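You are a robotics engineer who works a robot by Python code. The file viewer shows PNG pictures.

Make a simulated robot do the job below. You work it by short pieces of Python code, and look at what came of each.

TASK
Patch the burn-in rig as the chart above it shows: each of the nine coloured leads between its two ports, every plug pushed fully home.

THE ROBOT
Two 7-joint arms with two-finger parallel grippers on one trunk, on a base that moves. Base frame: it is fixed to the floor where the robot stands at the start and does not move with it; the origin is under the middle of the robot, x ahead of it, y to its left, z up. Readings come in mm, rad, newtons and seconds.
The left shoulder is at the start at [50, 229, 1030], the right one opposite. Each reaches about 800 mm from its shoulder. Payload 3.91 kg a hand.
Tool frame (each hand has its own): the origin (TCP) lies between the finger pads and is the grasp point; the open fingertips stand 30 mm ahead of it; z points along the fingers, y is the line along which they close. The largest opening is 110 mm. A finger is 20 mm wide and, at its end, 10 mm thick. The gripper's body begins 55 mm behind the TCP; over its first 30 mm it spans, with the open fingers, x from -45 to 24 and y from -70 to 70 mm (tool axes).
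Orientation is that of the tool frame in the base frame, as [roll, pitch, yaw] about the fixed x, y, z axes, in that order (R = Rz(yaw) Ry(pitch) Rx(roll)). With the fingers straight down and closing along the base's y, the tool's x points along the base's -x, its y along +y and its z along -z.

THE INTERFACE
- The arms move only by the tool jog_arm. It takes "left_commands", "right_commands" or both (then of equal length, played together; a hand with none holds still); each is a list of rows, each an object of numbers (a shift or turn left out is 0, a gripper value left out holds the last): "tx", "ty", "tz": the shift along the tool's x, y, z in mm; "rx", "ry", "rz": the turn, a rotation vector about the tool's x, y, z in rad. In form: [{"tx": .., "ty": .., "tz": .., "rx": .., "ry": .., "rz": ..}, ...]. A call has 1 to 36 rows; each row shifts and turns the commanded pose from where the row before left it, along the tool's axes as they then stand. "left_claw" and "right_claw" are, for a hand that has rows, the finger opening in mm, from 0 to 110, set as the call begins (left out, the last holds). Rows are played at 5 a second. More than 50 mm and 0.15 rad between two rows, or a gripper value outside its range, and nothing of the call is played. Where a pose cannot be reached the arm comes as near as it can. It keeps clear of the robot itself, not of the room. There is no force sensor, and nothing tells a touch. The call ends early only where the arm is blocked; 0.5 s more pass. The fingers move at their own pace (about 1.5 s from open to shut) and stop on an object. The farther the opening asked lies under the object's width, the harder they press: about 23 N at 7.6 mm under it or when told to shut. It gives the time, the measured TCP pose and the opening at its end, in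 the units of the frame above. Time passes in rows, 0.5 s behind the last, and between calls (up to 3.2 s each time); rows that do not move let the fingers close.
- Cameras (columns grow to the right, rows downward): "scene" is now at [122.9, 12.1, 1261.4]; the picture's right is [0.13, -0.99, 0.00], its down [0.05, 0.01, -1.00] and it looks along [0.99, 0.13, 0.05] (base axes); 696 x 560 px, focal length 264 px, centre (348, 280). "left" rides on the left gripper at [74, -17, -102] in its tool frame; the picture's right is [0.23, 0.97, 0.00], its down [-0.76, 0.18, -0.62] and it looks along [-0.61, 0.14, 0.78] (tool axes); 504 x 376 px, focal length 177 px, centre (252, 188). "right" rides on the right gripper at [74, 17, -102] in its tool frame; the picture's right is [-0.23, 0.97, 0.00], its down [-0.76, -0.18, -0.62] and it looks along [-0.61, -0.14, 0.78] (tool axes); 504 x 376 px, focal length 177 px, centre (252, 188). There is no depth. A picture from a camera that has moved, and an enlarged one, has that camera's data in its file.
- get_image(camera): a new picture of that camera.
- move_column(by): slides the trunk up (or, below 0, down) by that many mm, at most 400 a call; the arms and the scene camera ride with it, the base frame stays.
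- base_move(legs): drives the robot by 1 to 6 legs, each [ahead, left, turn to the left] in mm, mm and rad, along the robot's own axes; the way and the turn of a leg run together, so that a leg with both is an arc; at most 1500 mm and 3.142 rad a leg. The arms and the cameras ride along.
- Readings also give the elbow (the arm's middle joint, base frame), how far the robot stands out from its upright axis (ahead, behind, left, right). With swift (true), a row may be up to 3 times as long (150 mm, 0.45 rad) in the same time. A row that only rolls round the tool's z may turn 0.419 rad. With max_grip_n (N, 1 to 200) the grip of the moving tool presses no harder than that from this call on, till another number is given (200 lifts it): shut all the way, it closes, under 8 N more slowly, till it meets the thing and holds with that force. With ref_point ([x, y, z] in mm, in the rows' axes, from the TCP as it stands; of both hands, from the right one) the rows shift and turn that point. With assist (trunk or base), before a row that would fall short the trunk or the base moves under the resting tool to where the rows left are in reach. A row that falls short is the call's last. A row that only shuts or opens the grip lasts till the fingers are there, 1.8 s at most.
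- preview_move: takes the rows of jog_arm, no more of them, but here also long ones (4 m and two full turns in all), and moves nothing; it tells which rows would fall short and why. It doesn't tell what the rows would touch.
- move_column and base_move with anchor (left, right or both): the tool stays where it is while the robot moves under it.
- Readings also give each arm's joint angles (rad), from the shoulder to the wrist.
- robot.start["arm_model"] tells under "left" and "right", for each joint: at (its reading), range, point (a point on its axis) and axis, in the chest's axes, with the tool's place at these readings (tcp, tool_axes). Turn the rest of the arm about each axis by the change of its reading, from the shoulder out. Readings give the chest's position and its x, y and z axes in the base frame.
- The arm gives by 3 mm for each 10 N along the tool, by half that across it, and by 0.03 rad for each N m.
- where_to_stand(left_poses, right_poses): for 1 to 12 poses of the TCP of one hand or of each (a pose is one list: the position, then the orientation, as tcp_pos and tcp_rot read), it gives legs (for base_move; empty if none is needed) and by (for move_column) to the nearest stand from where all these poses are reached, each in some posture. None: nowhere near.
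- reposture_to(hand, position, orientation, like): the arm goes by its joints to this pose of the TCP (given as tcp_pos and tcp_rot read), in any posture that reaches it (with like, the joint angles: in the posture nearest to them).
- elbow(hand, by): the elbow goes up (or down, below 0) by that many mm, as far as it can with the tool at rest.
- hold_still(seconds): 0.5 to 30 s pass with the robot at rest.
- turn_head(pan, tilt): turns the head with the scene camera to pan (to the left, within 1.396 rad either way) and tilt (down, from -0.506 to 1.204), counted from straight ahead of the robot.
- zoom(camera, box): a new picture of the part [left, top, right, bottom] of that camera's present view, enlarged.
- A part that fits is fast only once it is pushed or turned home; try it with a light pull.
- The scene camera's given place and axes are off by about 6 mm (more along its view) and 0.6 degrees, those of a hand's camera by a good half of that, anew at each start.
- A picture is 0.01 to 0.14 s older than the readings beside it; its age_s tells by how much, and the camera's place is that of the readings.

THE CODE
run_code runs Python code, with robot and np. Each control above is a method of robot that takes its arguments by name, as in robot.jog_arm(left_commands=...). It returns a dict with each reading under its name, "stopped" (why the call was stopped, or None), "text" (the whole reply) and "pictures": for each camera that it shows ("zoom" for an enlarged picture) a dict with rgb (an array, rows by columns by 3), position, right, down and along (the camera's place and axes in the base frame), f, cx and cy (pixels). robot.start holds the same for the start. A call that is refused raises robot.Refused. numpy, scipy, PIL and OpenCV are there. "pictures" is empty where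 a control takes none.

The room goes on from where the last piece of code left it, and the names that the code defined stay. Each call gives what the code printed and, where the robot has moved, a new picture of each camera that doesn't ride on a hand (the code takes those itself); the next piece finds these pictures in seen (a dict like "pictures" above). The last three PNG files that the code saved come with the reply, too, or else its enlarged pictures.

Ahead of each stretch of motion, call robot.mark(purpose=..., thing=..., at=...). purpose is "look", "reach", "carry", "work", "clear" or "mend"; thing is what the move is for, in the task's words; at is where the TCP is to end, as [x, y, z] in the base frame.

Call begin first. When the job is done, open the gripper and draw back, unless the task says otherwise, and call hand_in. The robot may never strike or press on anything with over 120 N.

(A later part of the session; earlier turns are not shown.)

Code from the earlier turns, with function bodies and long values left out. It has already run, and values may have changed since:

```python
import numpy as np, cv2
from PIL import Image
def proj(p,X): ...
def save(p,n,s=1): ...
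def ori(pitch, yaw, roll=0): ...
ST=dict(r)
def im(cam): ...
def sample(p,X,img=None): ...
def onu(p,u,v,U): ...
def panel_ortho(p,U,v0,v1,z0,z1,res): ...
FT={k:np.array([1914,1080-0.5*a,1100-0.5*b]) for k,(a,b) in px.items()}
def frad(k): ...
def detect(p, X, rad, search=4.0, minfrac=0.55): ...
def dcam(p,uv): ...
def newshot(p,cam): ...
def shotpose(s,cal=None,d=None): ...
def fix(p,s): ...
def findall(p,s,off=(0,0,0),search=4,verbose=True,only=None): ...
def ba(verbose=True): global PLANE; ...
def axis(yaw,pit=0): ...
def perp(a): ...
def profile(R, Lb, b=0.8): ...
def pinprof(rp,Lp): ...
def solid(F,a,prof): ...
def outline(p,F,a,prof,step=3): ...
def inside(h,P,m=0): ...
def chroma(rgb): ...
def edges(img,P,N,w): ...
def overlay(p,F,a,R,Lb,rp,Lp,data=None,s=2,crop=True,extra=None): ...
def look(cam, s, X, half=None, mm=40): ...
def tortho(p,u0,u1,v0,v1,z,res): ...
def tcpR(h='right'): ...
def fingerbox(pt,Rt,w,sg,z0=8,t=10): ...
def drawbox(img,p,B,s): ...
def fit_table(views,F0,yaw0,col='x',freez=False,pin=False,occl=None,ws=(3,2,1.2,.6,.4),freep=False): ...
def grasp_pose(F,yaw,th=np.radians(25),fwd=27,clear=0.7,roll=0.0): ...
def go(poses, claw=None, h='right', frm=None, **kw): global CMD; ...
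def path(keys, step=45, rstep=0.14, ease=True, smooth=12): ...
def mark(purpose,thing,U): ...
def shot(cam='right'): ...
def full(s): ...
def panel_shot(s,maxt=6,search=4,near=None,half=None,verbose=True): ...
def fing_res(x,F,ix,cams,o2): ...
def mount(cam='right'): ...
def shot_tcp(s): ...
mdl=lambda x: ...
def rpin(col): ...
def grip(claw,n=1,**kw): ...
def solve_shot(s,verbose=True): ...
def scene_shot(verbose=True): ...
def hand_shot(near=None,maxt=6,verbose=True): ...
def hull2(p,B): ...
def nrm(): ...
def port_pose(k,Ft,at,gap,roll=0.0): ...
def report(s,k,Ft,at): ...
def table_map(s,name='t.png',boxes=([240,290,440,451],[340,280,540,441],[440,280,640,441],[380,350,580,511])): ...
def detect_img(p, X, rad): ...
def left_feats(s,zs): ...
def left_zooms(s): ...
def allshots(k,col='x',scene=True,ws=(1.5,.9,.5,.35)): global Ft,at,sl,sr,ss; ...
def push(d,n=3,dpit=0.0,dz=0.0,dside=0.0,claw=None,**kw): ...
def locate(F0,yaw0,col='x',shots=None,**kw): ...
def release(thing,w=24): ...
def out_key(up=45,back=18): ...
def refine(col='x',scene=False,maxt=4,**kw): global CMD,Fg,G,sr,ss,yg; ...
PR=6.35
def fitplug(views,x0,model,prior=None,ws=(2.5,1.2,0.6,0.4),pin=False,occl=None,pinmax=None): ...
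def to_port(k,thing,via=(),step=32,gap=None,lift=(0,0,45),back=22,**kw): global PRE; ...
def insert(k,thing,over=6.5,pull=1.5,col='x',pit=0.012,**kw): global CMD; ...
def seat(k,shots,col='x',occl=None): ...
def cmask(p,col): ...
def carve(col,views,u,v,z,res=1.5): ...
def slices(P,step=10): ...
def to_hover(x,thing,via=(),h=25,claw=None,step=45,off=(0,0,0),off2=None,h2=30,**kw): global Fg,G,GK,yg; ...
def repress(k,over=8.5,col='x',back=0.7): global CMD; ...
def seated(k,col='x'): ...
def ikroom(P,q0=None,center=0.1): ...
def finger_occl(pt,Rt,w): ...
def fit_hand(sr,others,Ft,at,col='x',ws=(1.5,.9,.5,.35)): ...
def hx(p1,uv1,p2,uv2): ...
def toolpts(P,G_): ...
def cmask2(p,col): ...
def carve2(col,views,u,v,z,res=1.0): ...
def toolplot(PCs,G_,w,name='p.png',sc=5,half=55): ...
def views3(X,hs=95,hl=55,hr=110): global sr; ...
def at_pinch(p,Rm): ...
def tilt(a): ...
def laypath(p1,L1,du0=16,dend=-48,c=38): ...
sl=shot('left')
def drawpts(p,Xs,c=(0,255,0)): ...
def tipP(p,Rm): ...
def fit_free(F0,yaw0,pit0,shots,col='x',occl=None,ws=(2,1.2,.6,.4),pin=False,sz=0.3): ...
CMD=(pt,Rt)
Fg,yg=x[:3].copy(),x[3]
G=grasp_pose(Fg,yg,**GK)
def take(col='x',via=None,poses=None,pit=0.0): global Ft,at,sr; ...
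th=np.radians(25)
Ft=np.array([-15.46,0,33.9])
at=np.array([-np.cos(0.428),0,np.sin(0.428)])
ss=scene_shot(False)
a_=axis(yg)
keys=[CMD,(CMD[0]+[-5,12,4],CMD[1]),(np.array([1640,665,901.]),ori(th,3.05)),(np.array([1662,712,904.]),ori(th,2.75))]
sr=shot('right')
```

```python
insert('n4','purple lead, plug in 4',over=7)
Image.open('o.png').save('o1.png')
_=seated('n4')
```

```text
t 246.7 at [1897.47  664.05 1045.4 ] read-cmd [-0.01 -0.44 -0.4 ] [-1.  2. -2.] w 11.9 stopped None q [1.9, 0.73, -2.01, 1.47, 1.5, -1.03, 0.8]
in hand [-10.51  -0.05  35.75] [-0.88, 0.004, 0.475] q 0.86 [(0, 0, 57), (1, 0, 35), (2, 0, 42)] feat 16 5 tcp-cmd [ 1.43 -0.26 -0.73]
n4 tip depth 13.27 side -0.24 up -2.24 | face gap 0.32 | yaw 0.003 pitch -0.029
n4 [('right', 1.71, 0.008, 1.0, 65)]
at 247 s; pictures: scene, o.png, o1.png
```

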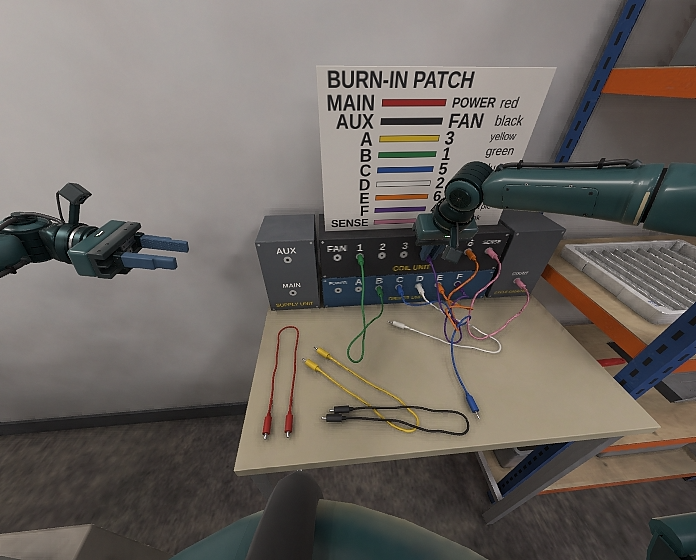

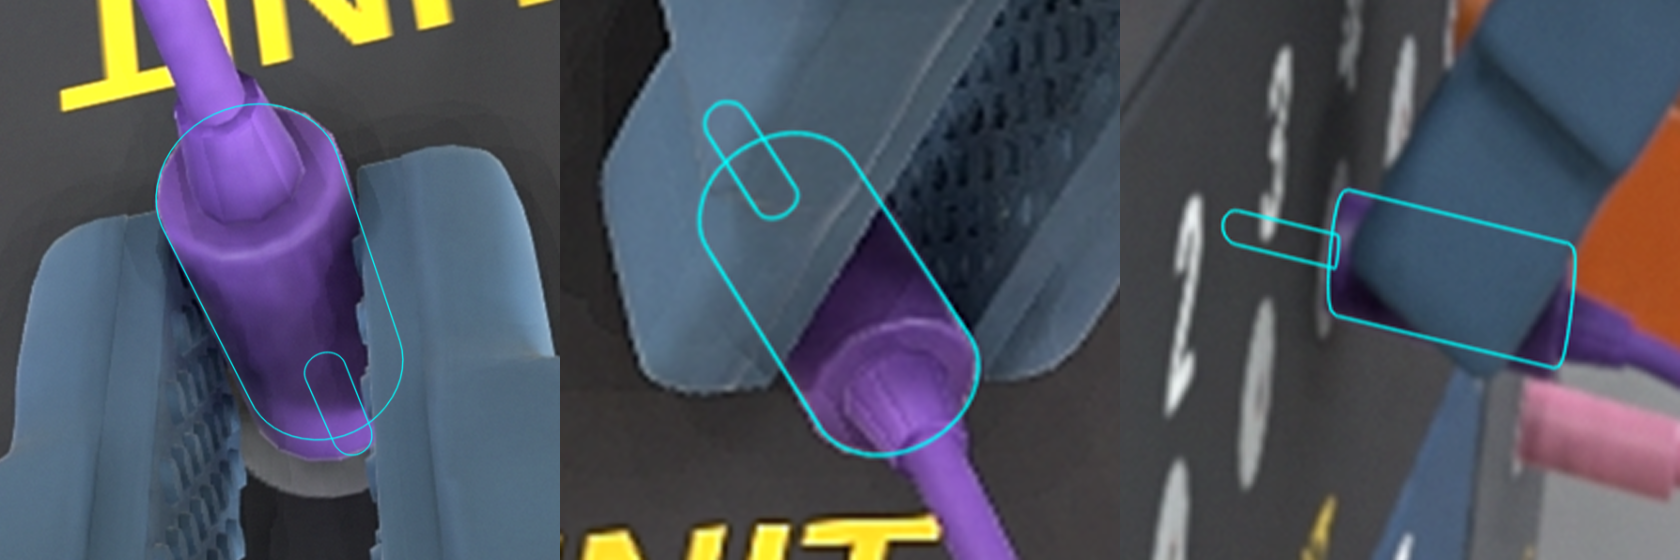

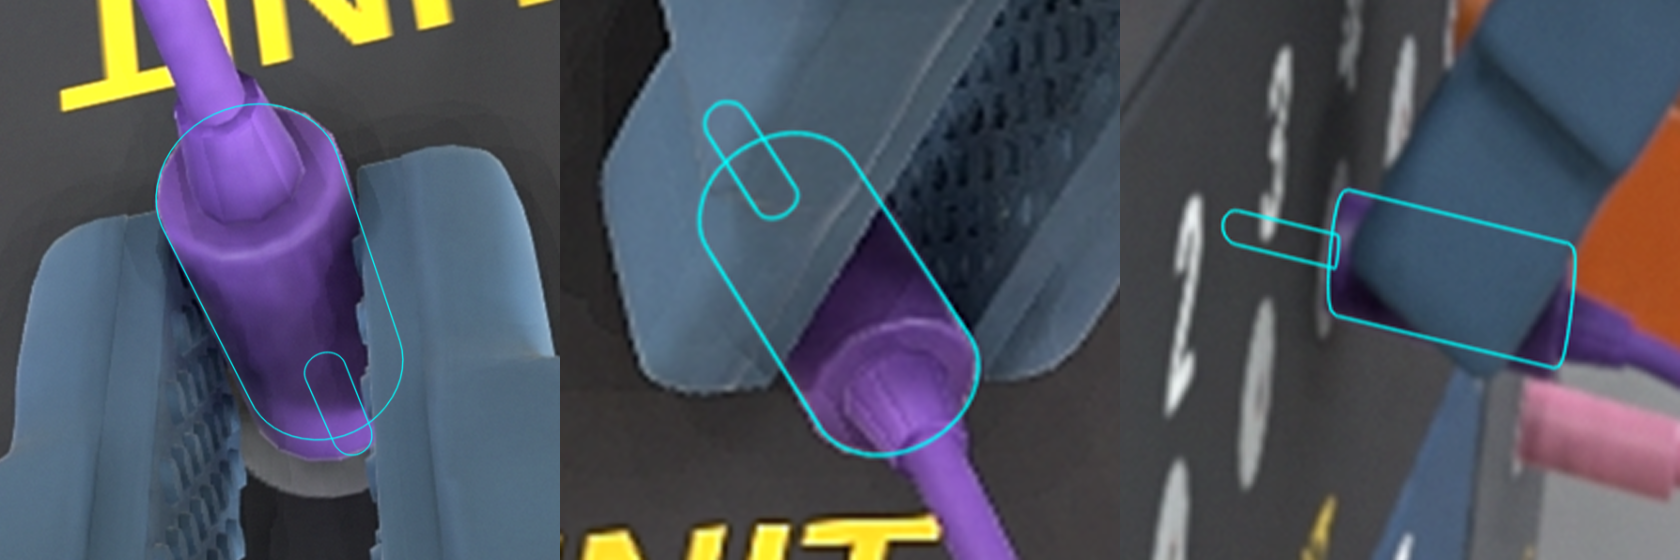

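```python
pt,Rt=shot_tcp(sr)
ims=seat('n4',[sr,ss,sl],'x',occl=finger_occl(pt,Rt,sr['w']));Image.fromarray(np.hstack(ims)).save('o.png')
def sidecrop(k,name='b.png',mm=22,gain=1.6):
    p=look('left',sl,FT[k]+[-10,0,0],half=42);c=proj(p,FT[k]+[-10,0,0]);sc=p['f']/((FT[k]-p['position'])@p['along']);h=mm*sc;z=900/(2*h)
    M=np.array([[z,0,-(c[0]-h)*z+0.5*z-0.5],[0,z,-(c[1]-h)*z+0.5*z-0.5]]);I=cv2.warpAffine(np.clip(p['rgb']*gain,0,255).astype(np.uint8),M,(900,900),flags=cv2.INTER_CUBIC)
    for g,cc in((0,(0,255,255)),(2,(255,255,0))):
        for a in np.linspace(-1.57,1.57,9):
            X=FT[k]-nrm()*g+PR*np.array([0,np.cos(a),np.sin(a)]);q=(proj(p,X)-c+h)*z;cv2.circle(I,(int(q[0]),int(q[1])),2,cc,-1)
    Image.fromarray(I).save(name)
sidecrop('n4')
```

```text
n4 [('right', 1.67, 0.007, 1.0, 65), ('scene', 1.65, 0.011, 1.0, 34), ('left', 0.52, 0.009, 0.32, 40)]
at 247 s; pictures: o.png, b.png
```

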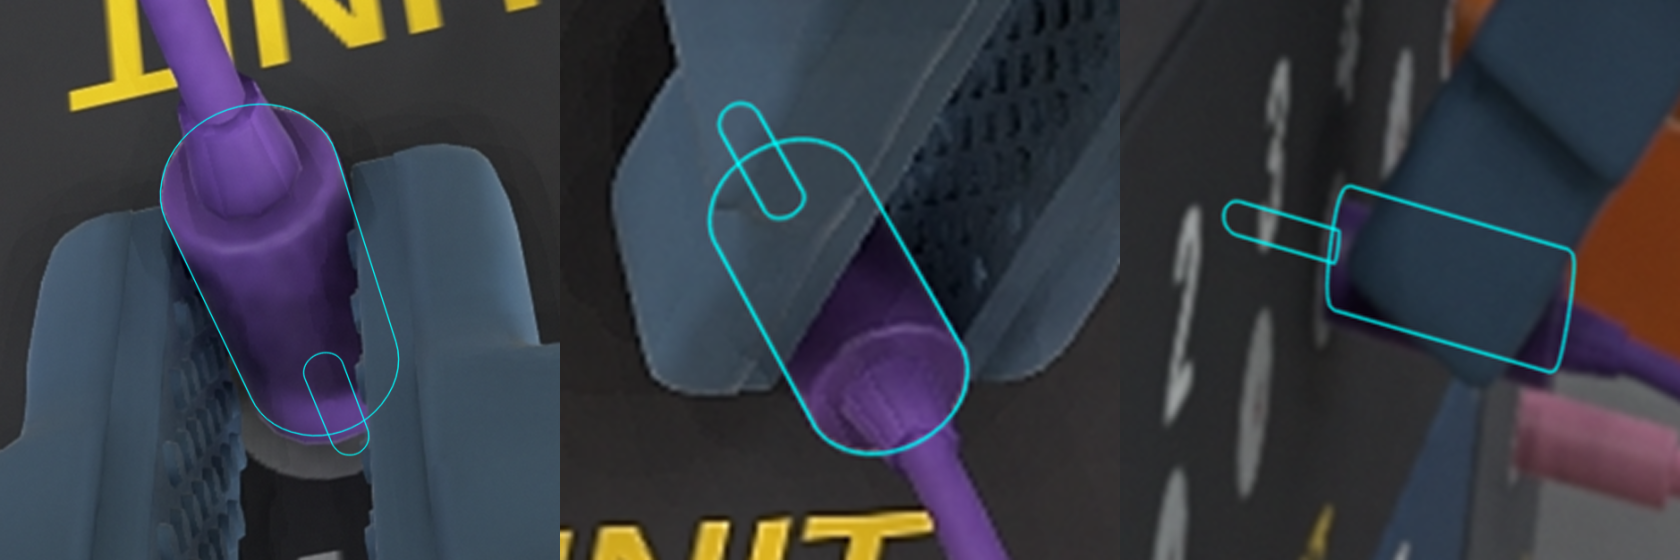

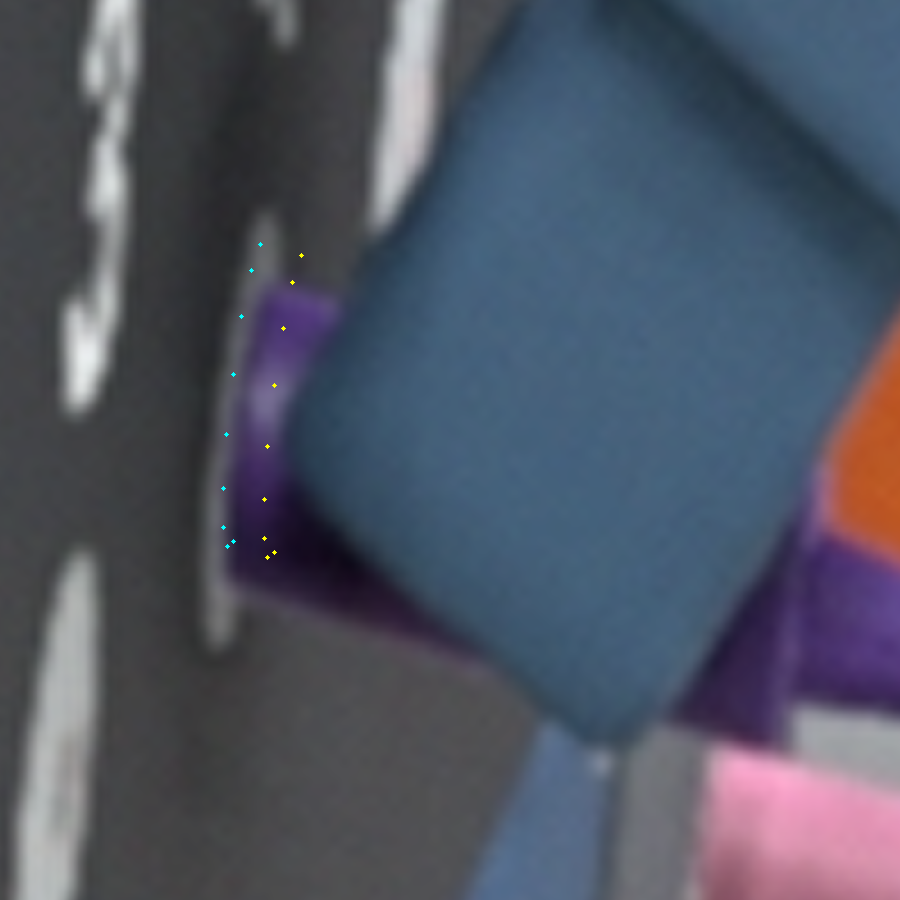

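```python
print({k:np.round(v,1).tolist() for k,v in FT.items() if k in ['AUX','MAIN','FAN','POWER','A','B','n1','n2','n3','n4','n5','n6','SENSE']})
p=look('left',sl,FT['n4'],half=42);I=np.array(Image.fromarray(np.clip(p['rgb']*1.4,0,255).astype(np.uint8)).resize((1512,1128),Image.LANCZOS))
for k in ['n1','n2','n3','n4','n5','n6','FAN']:
    for a in np.linspace(0,6.28,13):
        q=proj(p,FT[k]+frad(k)*np.array([0,np.cos(a),np.sin(a)]))*3;cv2.circle(I,(int(q[0]),int(q[1])),1,(255,0,0),-1)
Image.fromarray(I[200:1000,450:1100]).resize((975,1200)).save('b.png');print(list(sl['obs']),list(sr['obs']),list(ss['obs']))
```

```text
{'AUX': [1926.9, 991.8, 1019.7], 'MAIN': [1926.9, 991.8, 919.5], 'FAN': [1926.1, 876.6, 1019.7], 'n1': [1925.8, 823.5, 1019.7], 'n2': [1925.4, 770.4, 1019.7], 'n3': [1925.1, 717.4, 1019.7], 'n4': [1924.7, 664.3, 1019.7], 'n5': [1924.3, 611.0, 1019.7], 'n6': [1924.0, 557.9, 1019.7], 'SENSE': [1923.6, 504.9, 1019.7], 'POWER': [1926.2, 876.6, 919.5], 'A': [1925.8, 823.5, 919.5], 'B': [1925.4, 770.4, 919.5]}
['FAN', 'n5', 'POWER', 'A', 's5'] ['n5', 'F', 'n6', 'SENSE', 'COUNT', 's7', 'C', 'D', 'E', 'n2', 'n3', 's11', 's13', 's14', 'A', 'B'] ['AUX', 'MAIN', 'FAN', 'n1', 'POWER', 'A', 's0', 's1', 's2', 's3', 's4', 's5', 's8', 's9', 'n2', 'n3', 'B', 'C', 'D', 'E', 'n6', 'SENSE', 'F', 'COUNT', 's6', 's7', 's10', 's11', 's12', 's13', 's14']
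at 247 s; pictures: b.png
```

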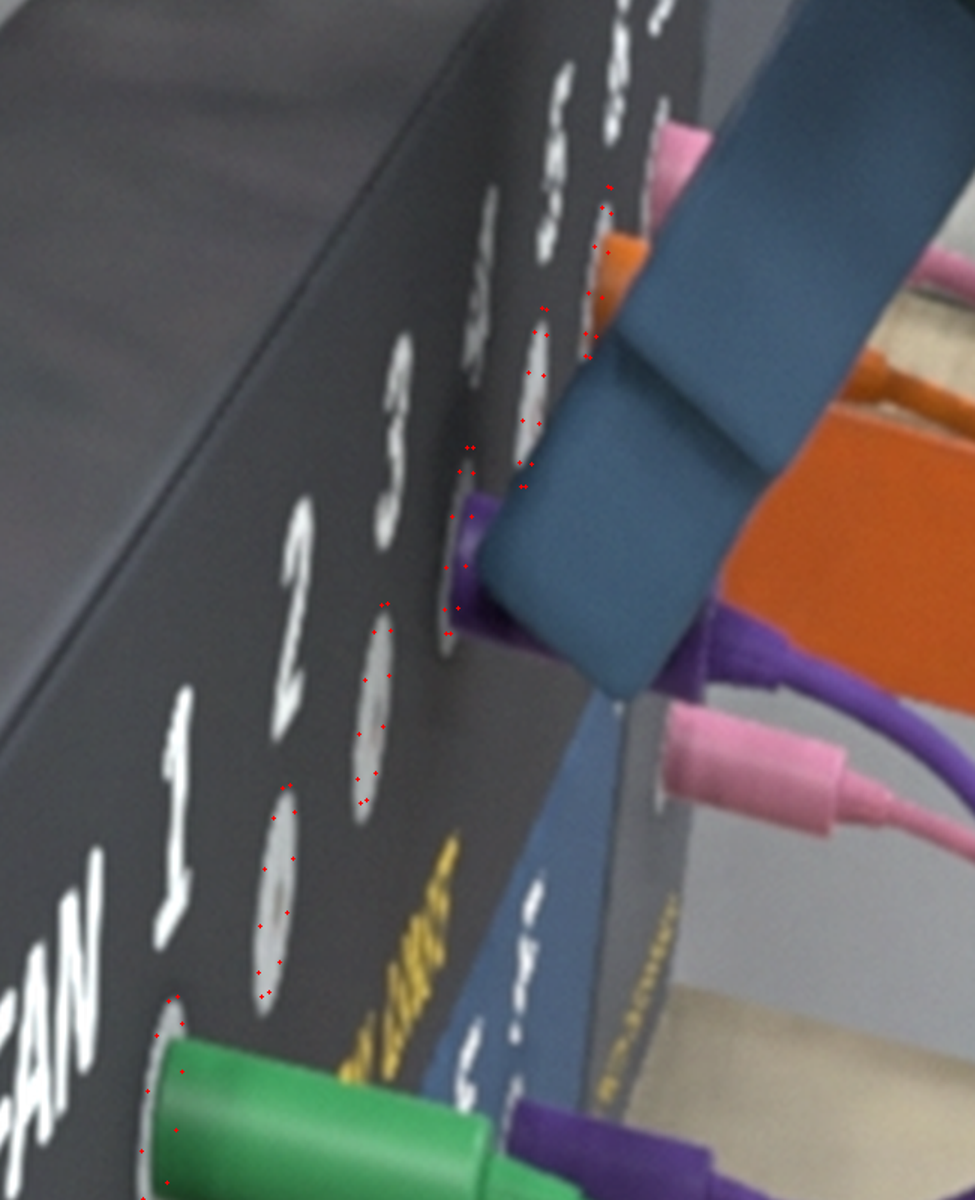

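```python
p_before=shot_tcp(sr)[0]
_=repress('n4',8.5)
print('tcp moved',shot_tcp(sr)[0]-p_before, list(sl['obs']))
pt,Rt=shot_tcp(sr);_=seat('n4',[sr,ss,sl],'x',occl=finger_occl(pt,Rt,sr['w']));sidecrop('n4')
```

```text
t 248.2 at [1897.57  664.16 1045.4 ] read-cmd [-0.65 -0.07  0.32] [-1.  1. -2.] w 11.9 stopped None q [1.89, 0.73, -2.01, 1.47, 1.5, -1.03, 0.8]
in hand [-11.16  -0.02  34.32] [-0.909, 0.002, 0.416] q 0.94 [(0, 0, 67), (1, 0, 34), (2, 0, 40)] feat 17 5 tcp-cmd [0.74 0.02 0.03]
n4 tip depth 13.23 side -0.18 up 0.25 | face gap 0.36 | yaw 0.003 pitch 0.037
n4 [('right', 1.63, 0.008, 1.0, 65)]
tcp moved [0.04 0.02 0.03] ['n2', 'n3', 'n5', 'A', 's5']
n4 [('right', 1.61, 0.008, 1.0, 65), ('scene', 1.51, 0.011, 0.97, 34), ('left', 0.42, 0.021, 0.71, 40)]
at 248 s; pictures: scene, o.png, b.png
```

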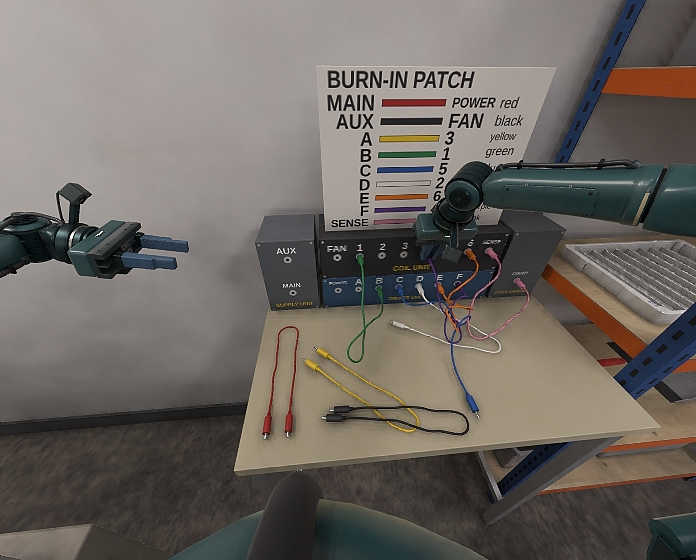

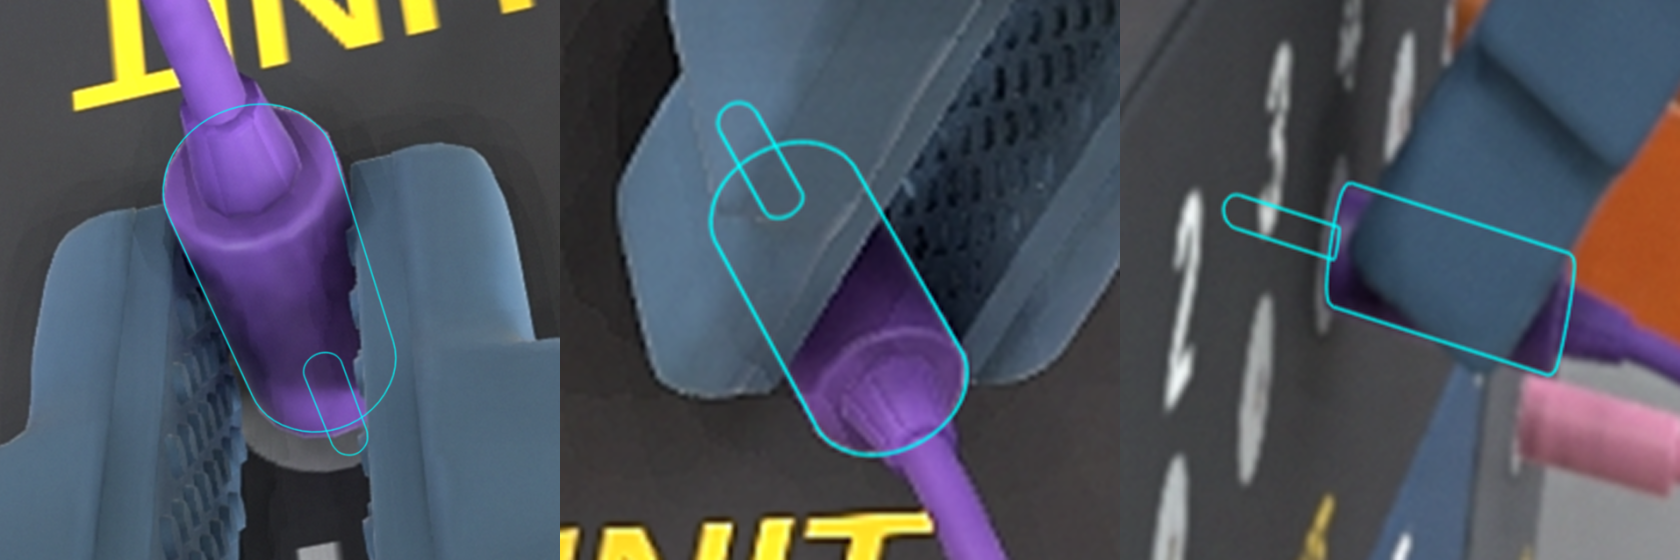

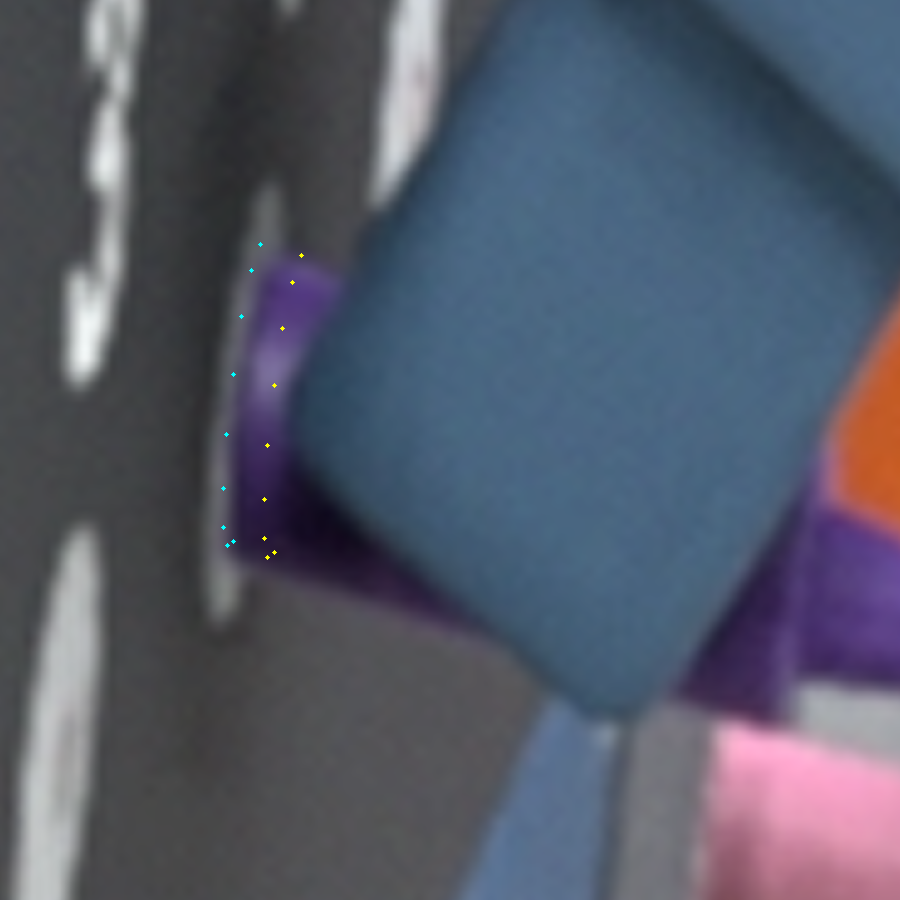

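```python
O=table_map(ss)
```

```text
at 248 s; pictures: t.png
```

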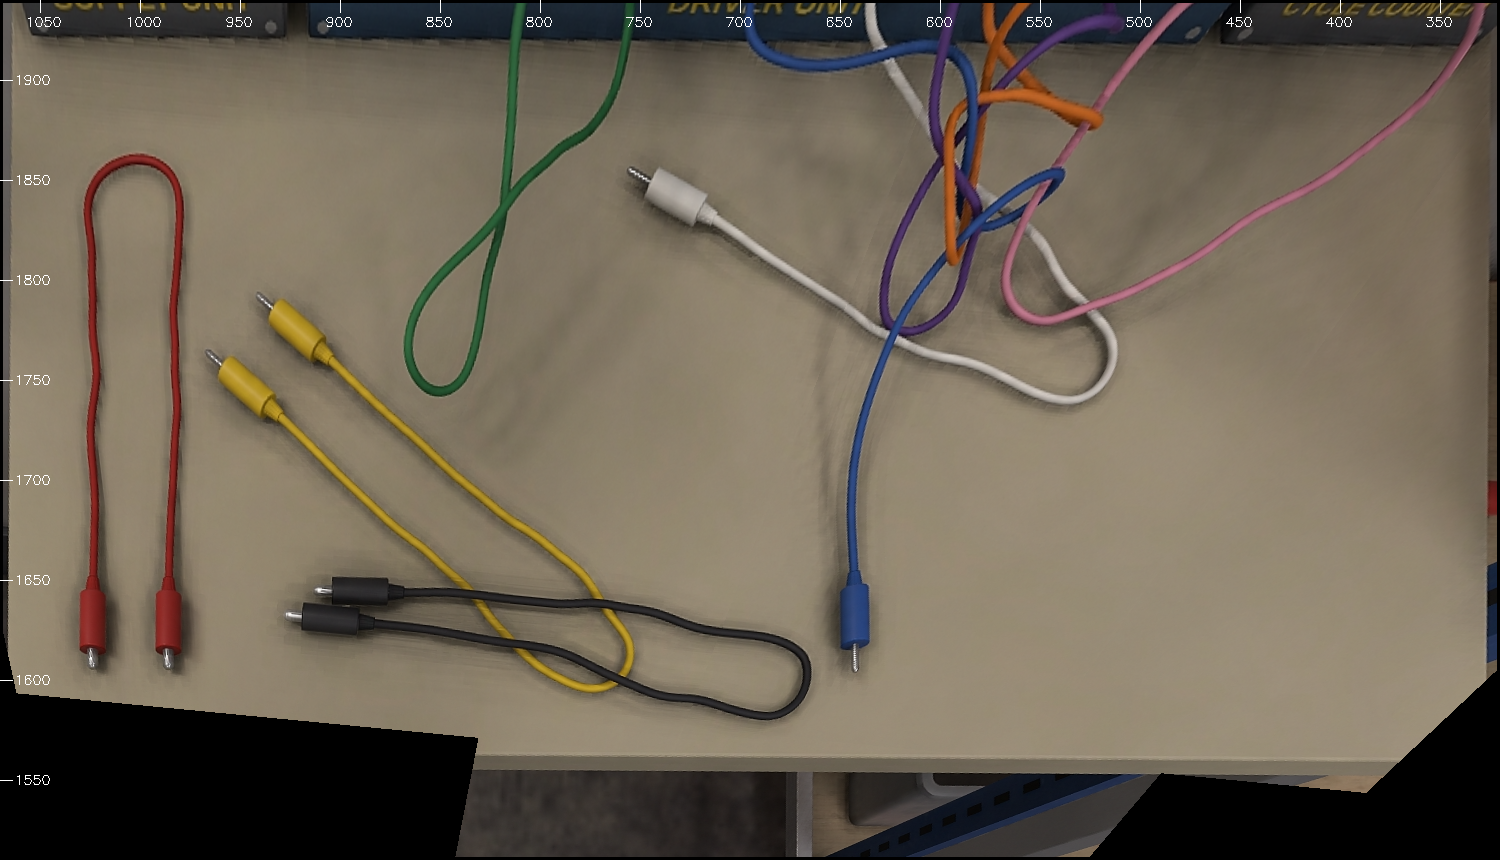

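```python
x=locate([1617,642.5],np.pi,'x',shots=[ss,sl],pin=True);x[3]=x[3]%(2*np.pi);Image.open('o.png').save('o1.png')
release('purple lead, plug in 4',24)
via=[out_key(30,25),(np.array([1790,655,1065.]),ori(th,0.8)),(np.array([1715,648,1040.]),ori(th,1.7)),(np.array([1662,644,990.]),ori(th,2.6))]
to_hover(x,'blue lead, loose plug',via=via,h=16,h2=28,fwd=28,claw=20)
x=refine('x')
ss=scene_shot(False);sl=shot('left');left_feats(sl,left_zooms(sl));solve_shot(sl,False);_=seat('n4',[ss,sl],'x');_=seat('SENSE',[ss,sl],'x');sidecrop('n4')
```

```text
plug [1617.711, 642.892, 866.299, 3.14, 0.006] q 0.68
t 248.8 w 23.9 at [1897.47  664.05 1045.5 ] None
t 254.3 at [1645.22  642.82  908.  ] read-cmd [-0.49 -0.02 -0.06] [4. 4. 3.] w 19.9 stopped None q [1.57, 0.97, -1.94, 1.8, 1.81, -1.51, -2.36]
tcp-cmd [-1.32 -1.05  0.11] feat 0
plug [1617.406, 641.219, 866.348, 3.149, -0.0] q 1.0
n4 [('scene', 0.02, 0.007, 0.87, 93), ('left', 0.58, 0.013, 0.76, 94)]
SENSE [('scene', -0.63, -0.0, 0.92, 101), ('left', -0.72, 0.045, 0.49, 80)]
at 254 s; pictures: scene, o1.png, o.png, b.png
```

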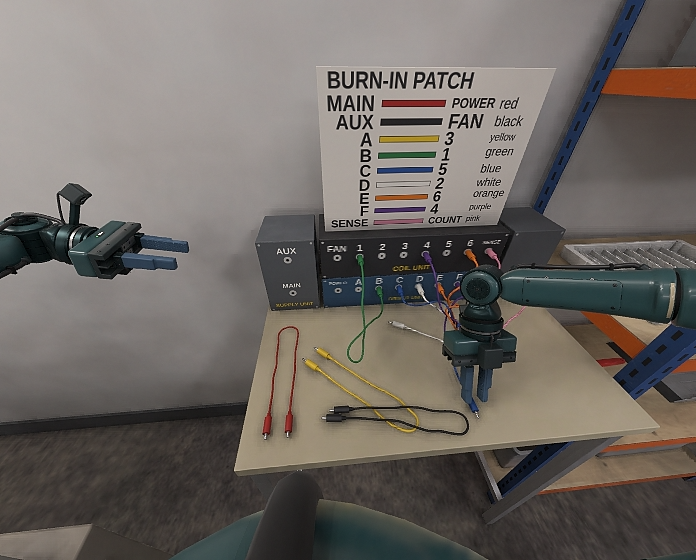

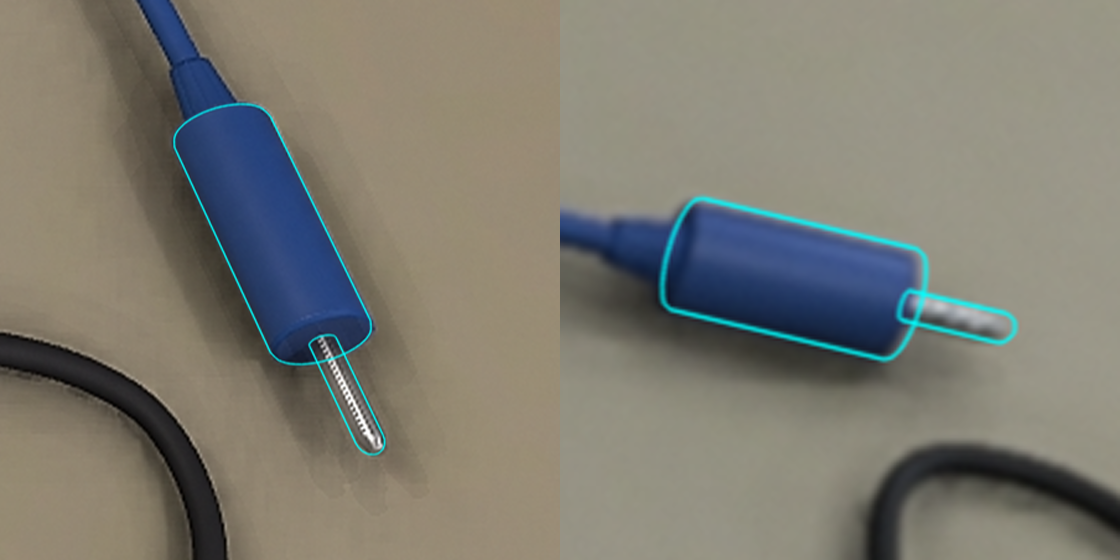

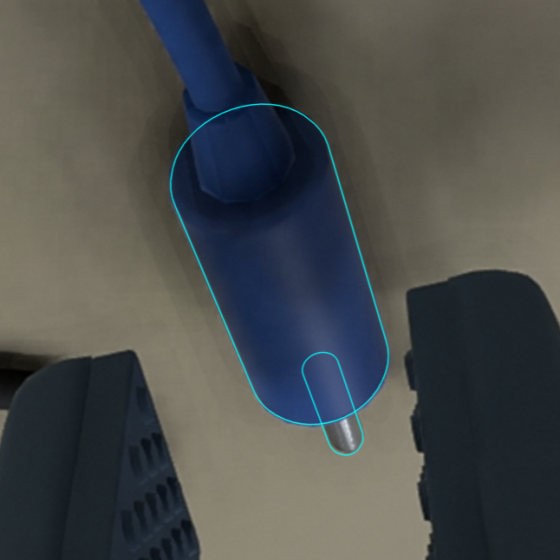

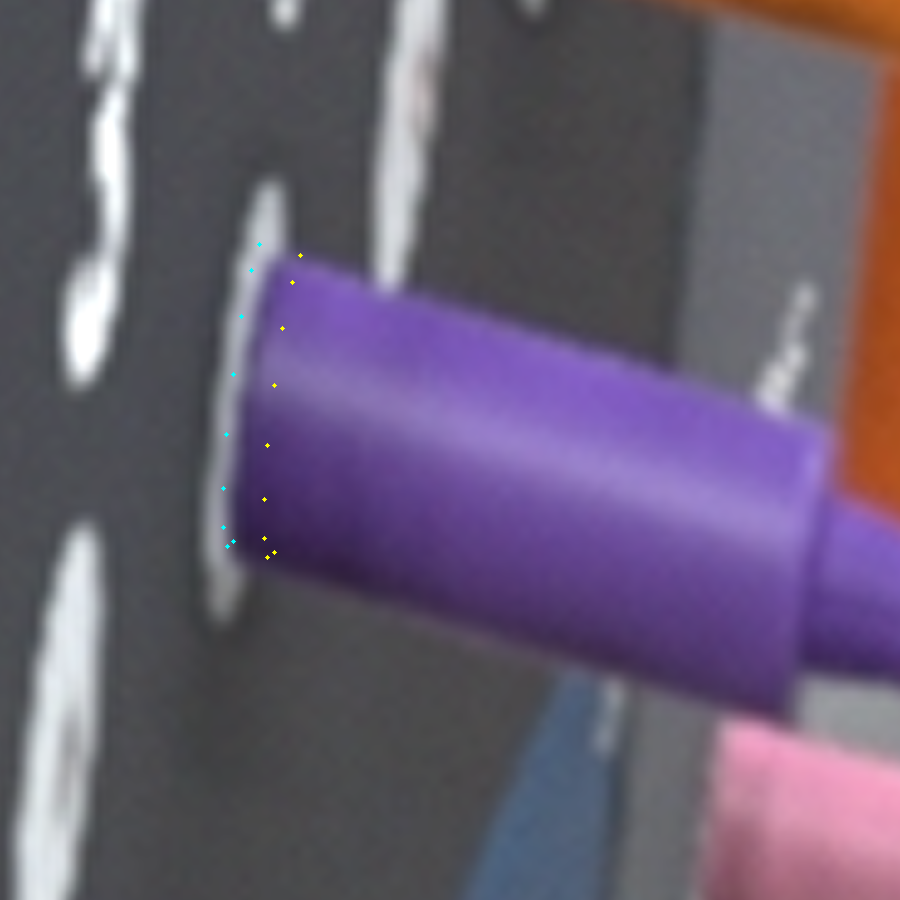

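```python
take('x')
w_=ST['right_width'];assert 10.8<w_<12.4,w_
to_port('n5','blue lead, plug to 5',via=[(np.array([1662,668,918.]),ori(th,2.65)),(np.array([1700,682,962.]),ori(th,1.8)),(np.array([1755,655,1010.]),ori(th,0.95)),(np.array([1812,618,1040.]),ori(th,0.25))],lift=None,step=26,back=20)
allshots('n5')
save(look('left',sl,FT['n5']+[-90,0,-60],half=70),'b.png',2)
```

```text
t 255.4 at [1645.23  642.62  893.4 ] read-cmd [-0.17  1.19  1.29] [ -4.  -6. -11.] w 19.9 stopped None q [1.55, 0.95, -1.98, 1.78, 1.78, -1.46, -2.36]
t 255.9 w 11.9 at [1645.33  642.63  893.4 ] None
tcp-G [0.51 0.14 0.13] expected [-15.1    0.    35.43] in hand [-14.28   0.04  35.46] [-0.917, 0.001, 0.399] q 1.0 [(0, 0, 61), (0, 1, 3)]
t 261.5 at [1878.85  611.53 1048.8 ] read-cmd [0.33 0.24 2.24] [ 1. -2. -4.] w 11.9 stopped None q [1.89, 0.87, -1.96, 1.5, 1.53, -1.11, 0.66]
in hand [-13.77   0.    35.78] [-0.902, 0.001, 0.431] q 0.75 [(0, 0, 59), (1, 0, 27), (2, 0, 44), (2, 1, 36)] feat 19 4 tcp-cmd [-0.1   0.26  1.31]
n5 tip depth -5.32 side 0.14 up 0.51 | face gap 18.91 | yaw -0.002 pitch -0.031
at 262 s; pictures: scene, o2.png, o.png, b.png
```

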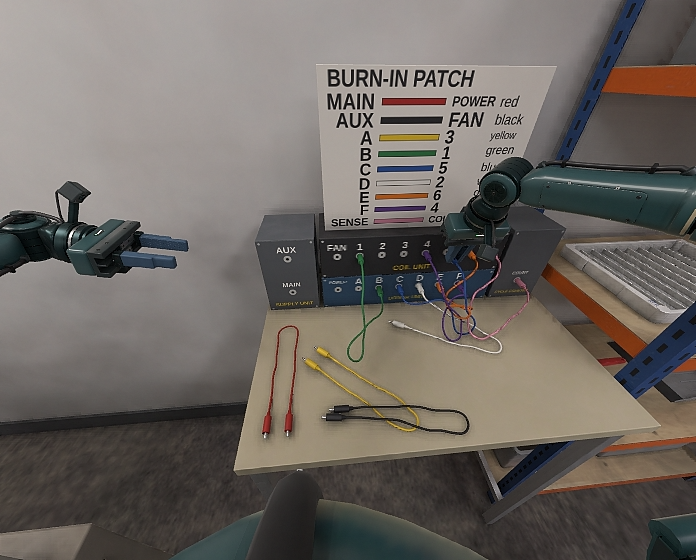

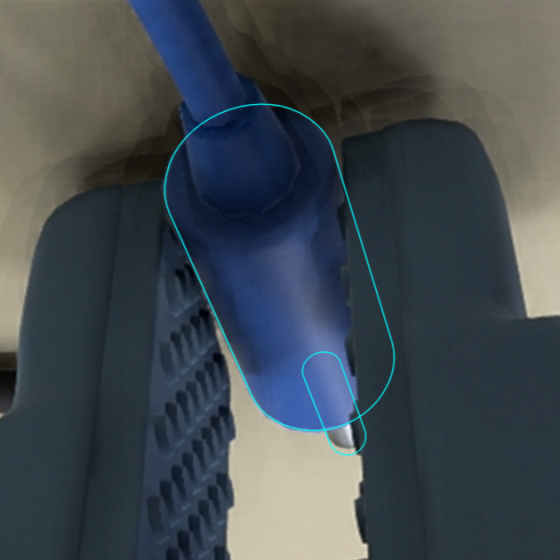

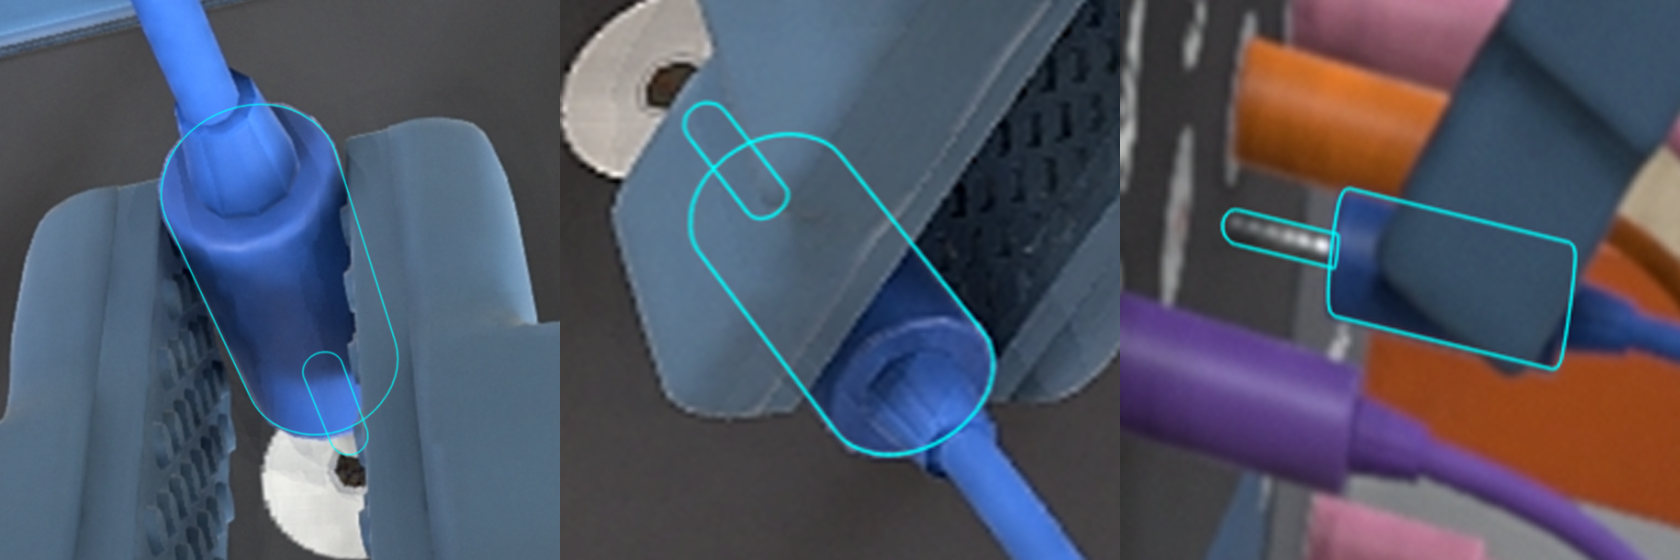

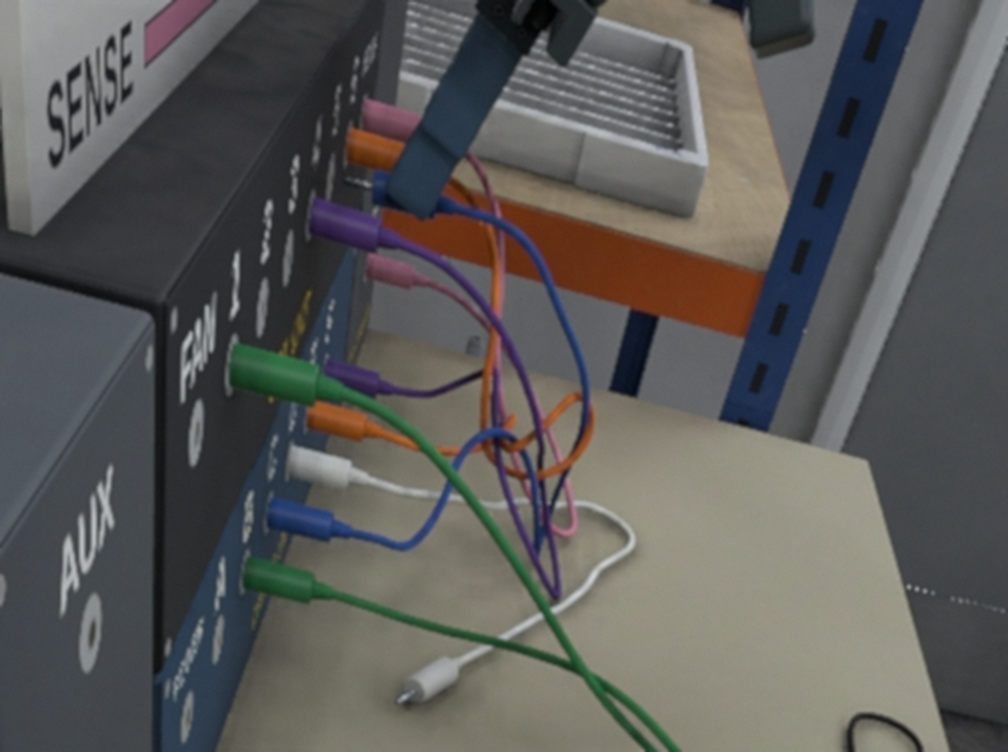

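```python
insert('n5','blue lead, plug in 5',over=7.5)
pt,Rt=shot_tcp(sr);_=seat('n5',[sr,ss,sl],'x',occl=finger_occl(pt,Rt,sr['w']));sidecrop('n5')
O=table_map(ss)
```

```text
t 263.6 at [1895.16  611.79 1045.5 ] read-cmd [ 0.17  0.56 -0.58] [-7. -2. -3.] w 11.9 stopped None q [1.86, 0.84, -1.94, 1.44, 1.5, -1.08, 0.65]
in hand [-13.59   0.07  35.25] [-0.903, -0.001, 0.43] q 0.89 [(0, 0, 60), (1, 0, 26), (2, 0, 41)] feat 15 4 tcp-cmd [ 1.37  0.21 -0.39]
n5 tip depth 13.18 side -0.02 up 0.18 | face gap 0.42 | yaw -0.005 pitch 0.005
n5 [('right', 0.28, 0.009, 1.0, 59), ('scene', 0.43, 0.009, 1.0, 25), ('left', 0.32, -0.0, 0.81, 41)]
at 264 s; pictures: scene, o.png, b.png, t.png
```

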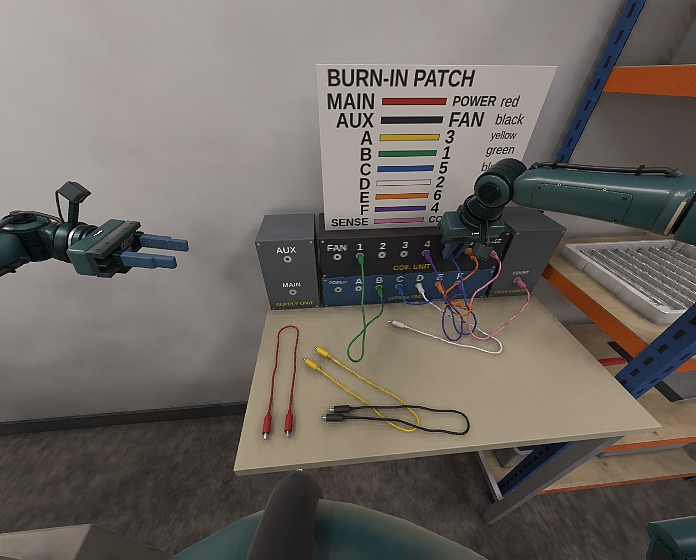

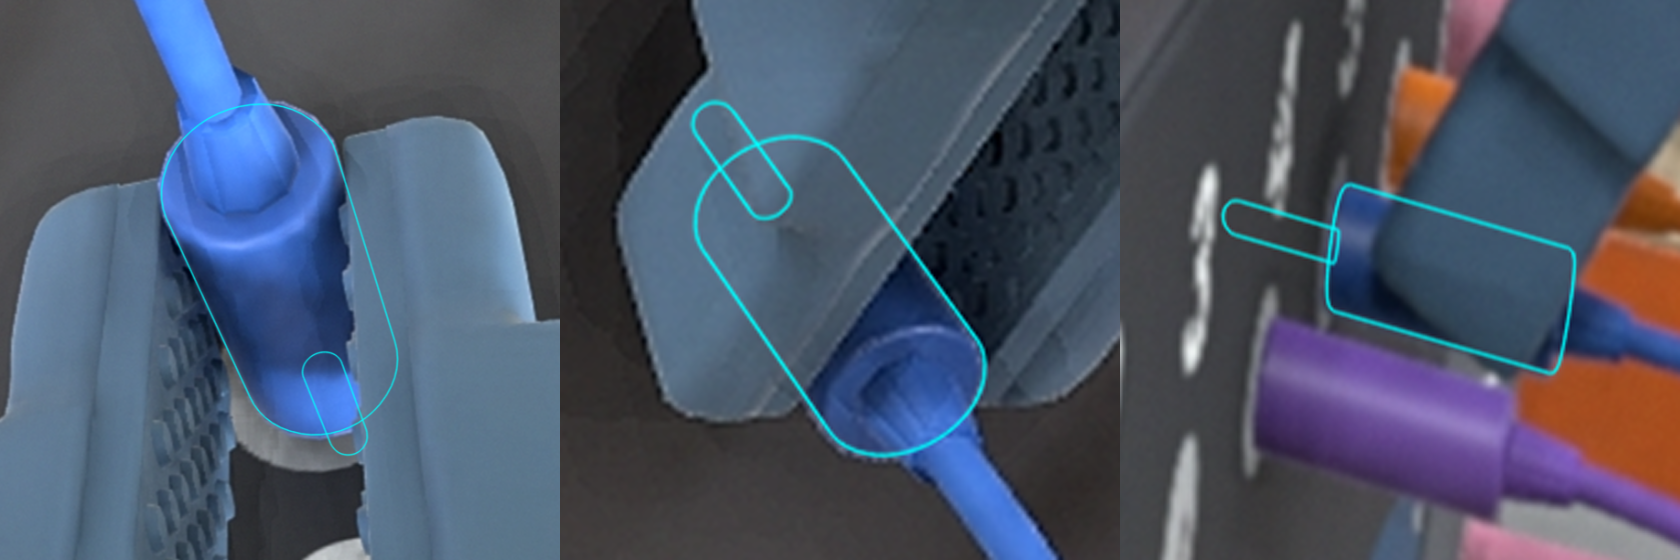

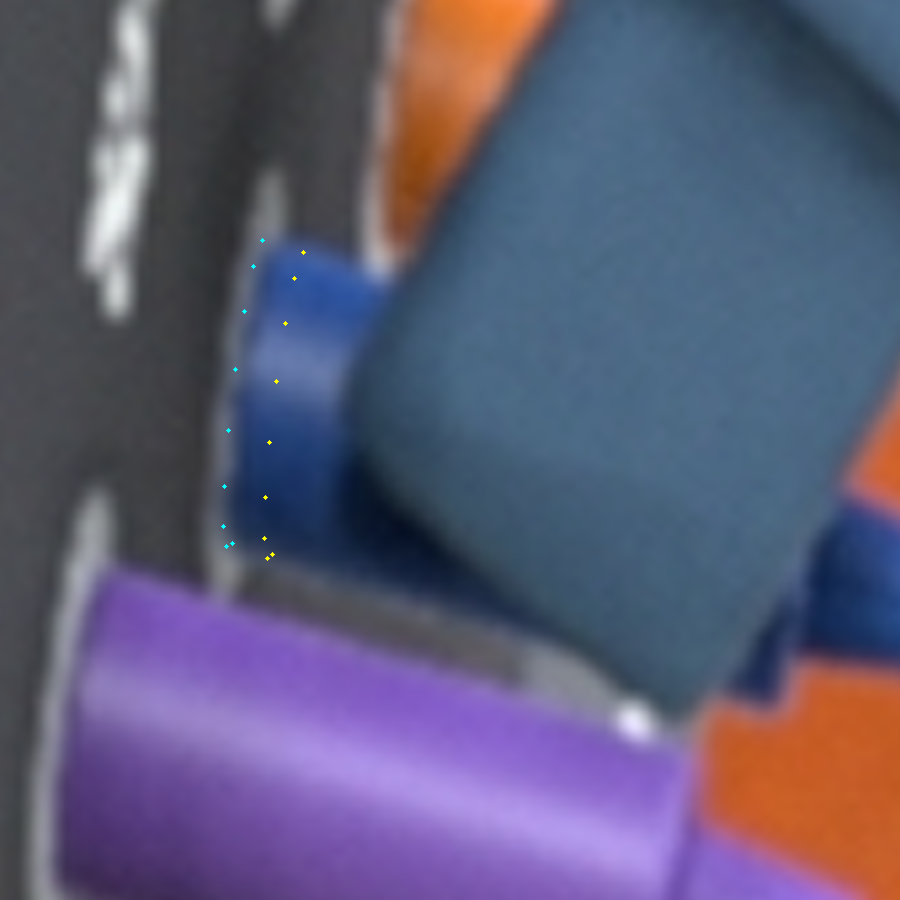

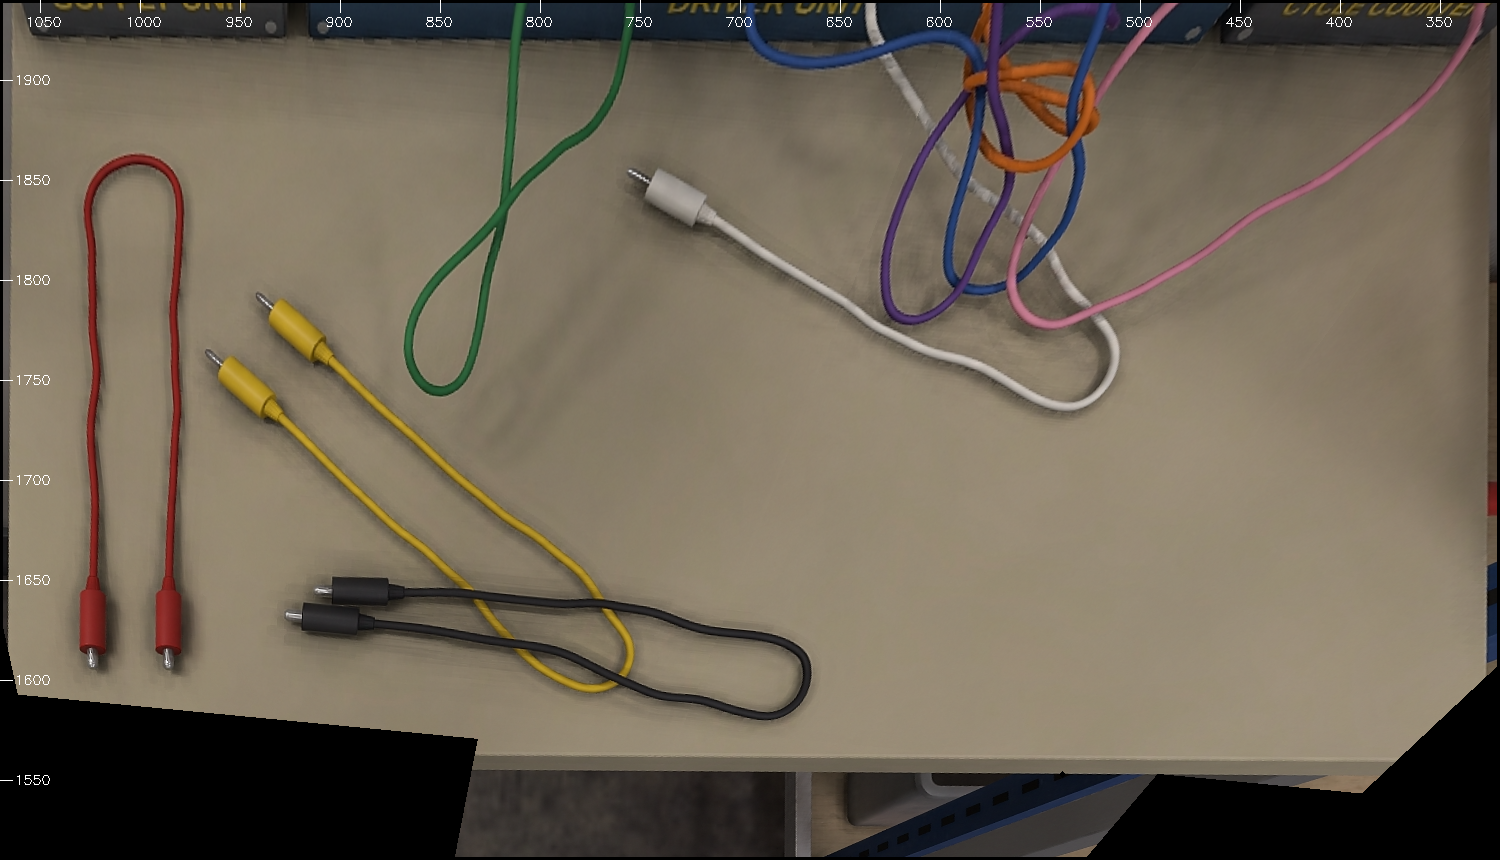

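```python
def skewed(x,yh):
    y=np.array(x,float).copy();y[:3]=x[:3]-14*axis(x[3])+14*axis(yh);y[3]=yh;return y
xw=locate([1849,745],1.05,'white',shots=[ss,sl],pin=True);Image.open('o.png').save('o1.png')
release('blue lead, plug in 5',28)
yh=xw[3]-0.36
via=[out_key(30,22),(np.array([1830,690,1070.]),ori(th,0.2)),(np.array([1818,735,1000.]),ori(th,0.5))]
to_hover(skewed(xw,yh),'white lead, loose plug',via=via,h=18,h2=35,off2=(-4,8,0),fwd=27.5,step=40)
sr=hand_shot(maxt=4,verbose=False);pt,Rt=shot_tcp(sr);print('tcp-cmd',pt-CMD[0],len(sr['obs']))
xw=locate(xw[:2],xw[3],'white',shots=[sr],pin=True,occl=finger_occl(pt,Rt,sr['w']),ws=(2,1.2,.6,.4))
save(look('left',sl,np.array([1830,700,920.]),half=70),'b.png',2)
```

```text
plug [1848.518, 744.605, 866.334, 1.05, 0.0] q 0.74
t 264.2 w 27.9 at [1894.3   611.23 1045.7 ] None
t 266.5 at [1831.16  723.77  909.8 ] read-cmd [ 0.01 -0.09 -0.3 ] [-5.  0. -3.] w 27.9 stopped None q [1.6, 0.79, -1.98, 1.62, 1.48, -0.75, 0.19]
tcp-cmd [ 0.17 -0.6  -1.05] 4
plug [1848.064, 744.777, 866.377, 1.069, 0.001] q 1.0
at 266 s; pictures: scene, o1.png, o.png, b.png
```

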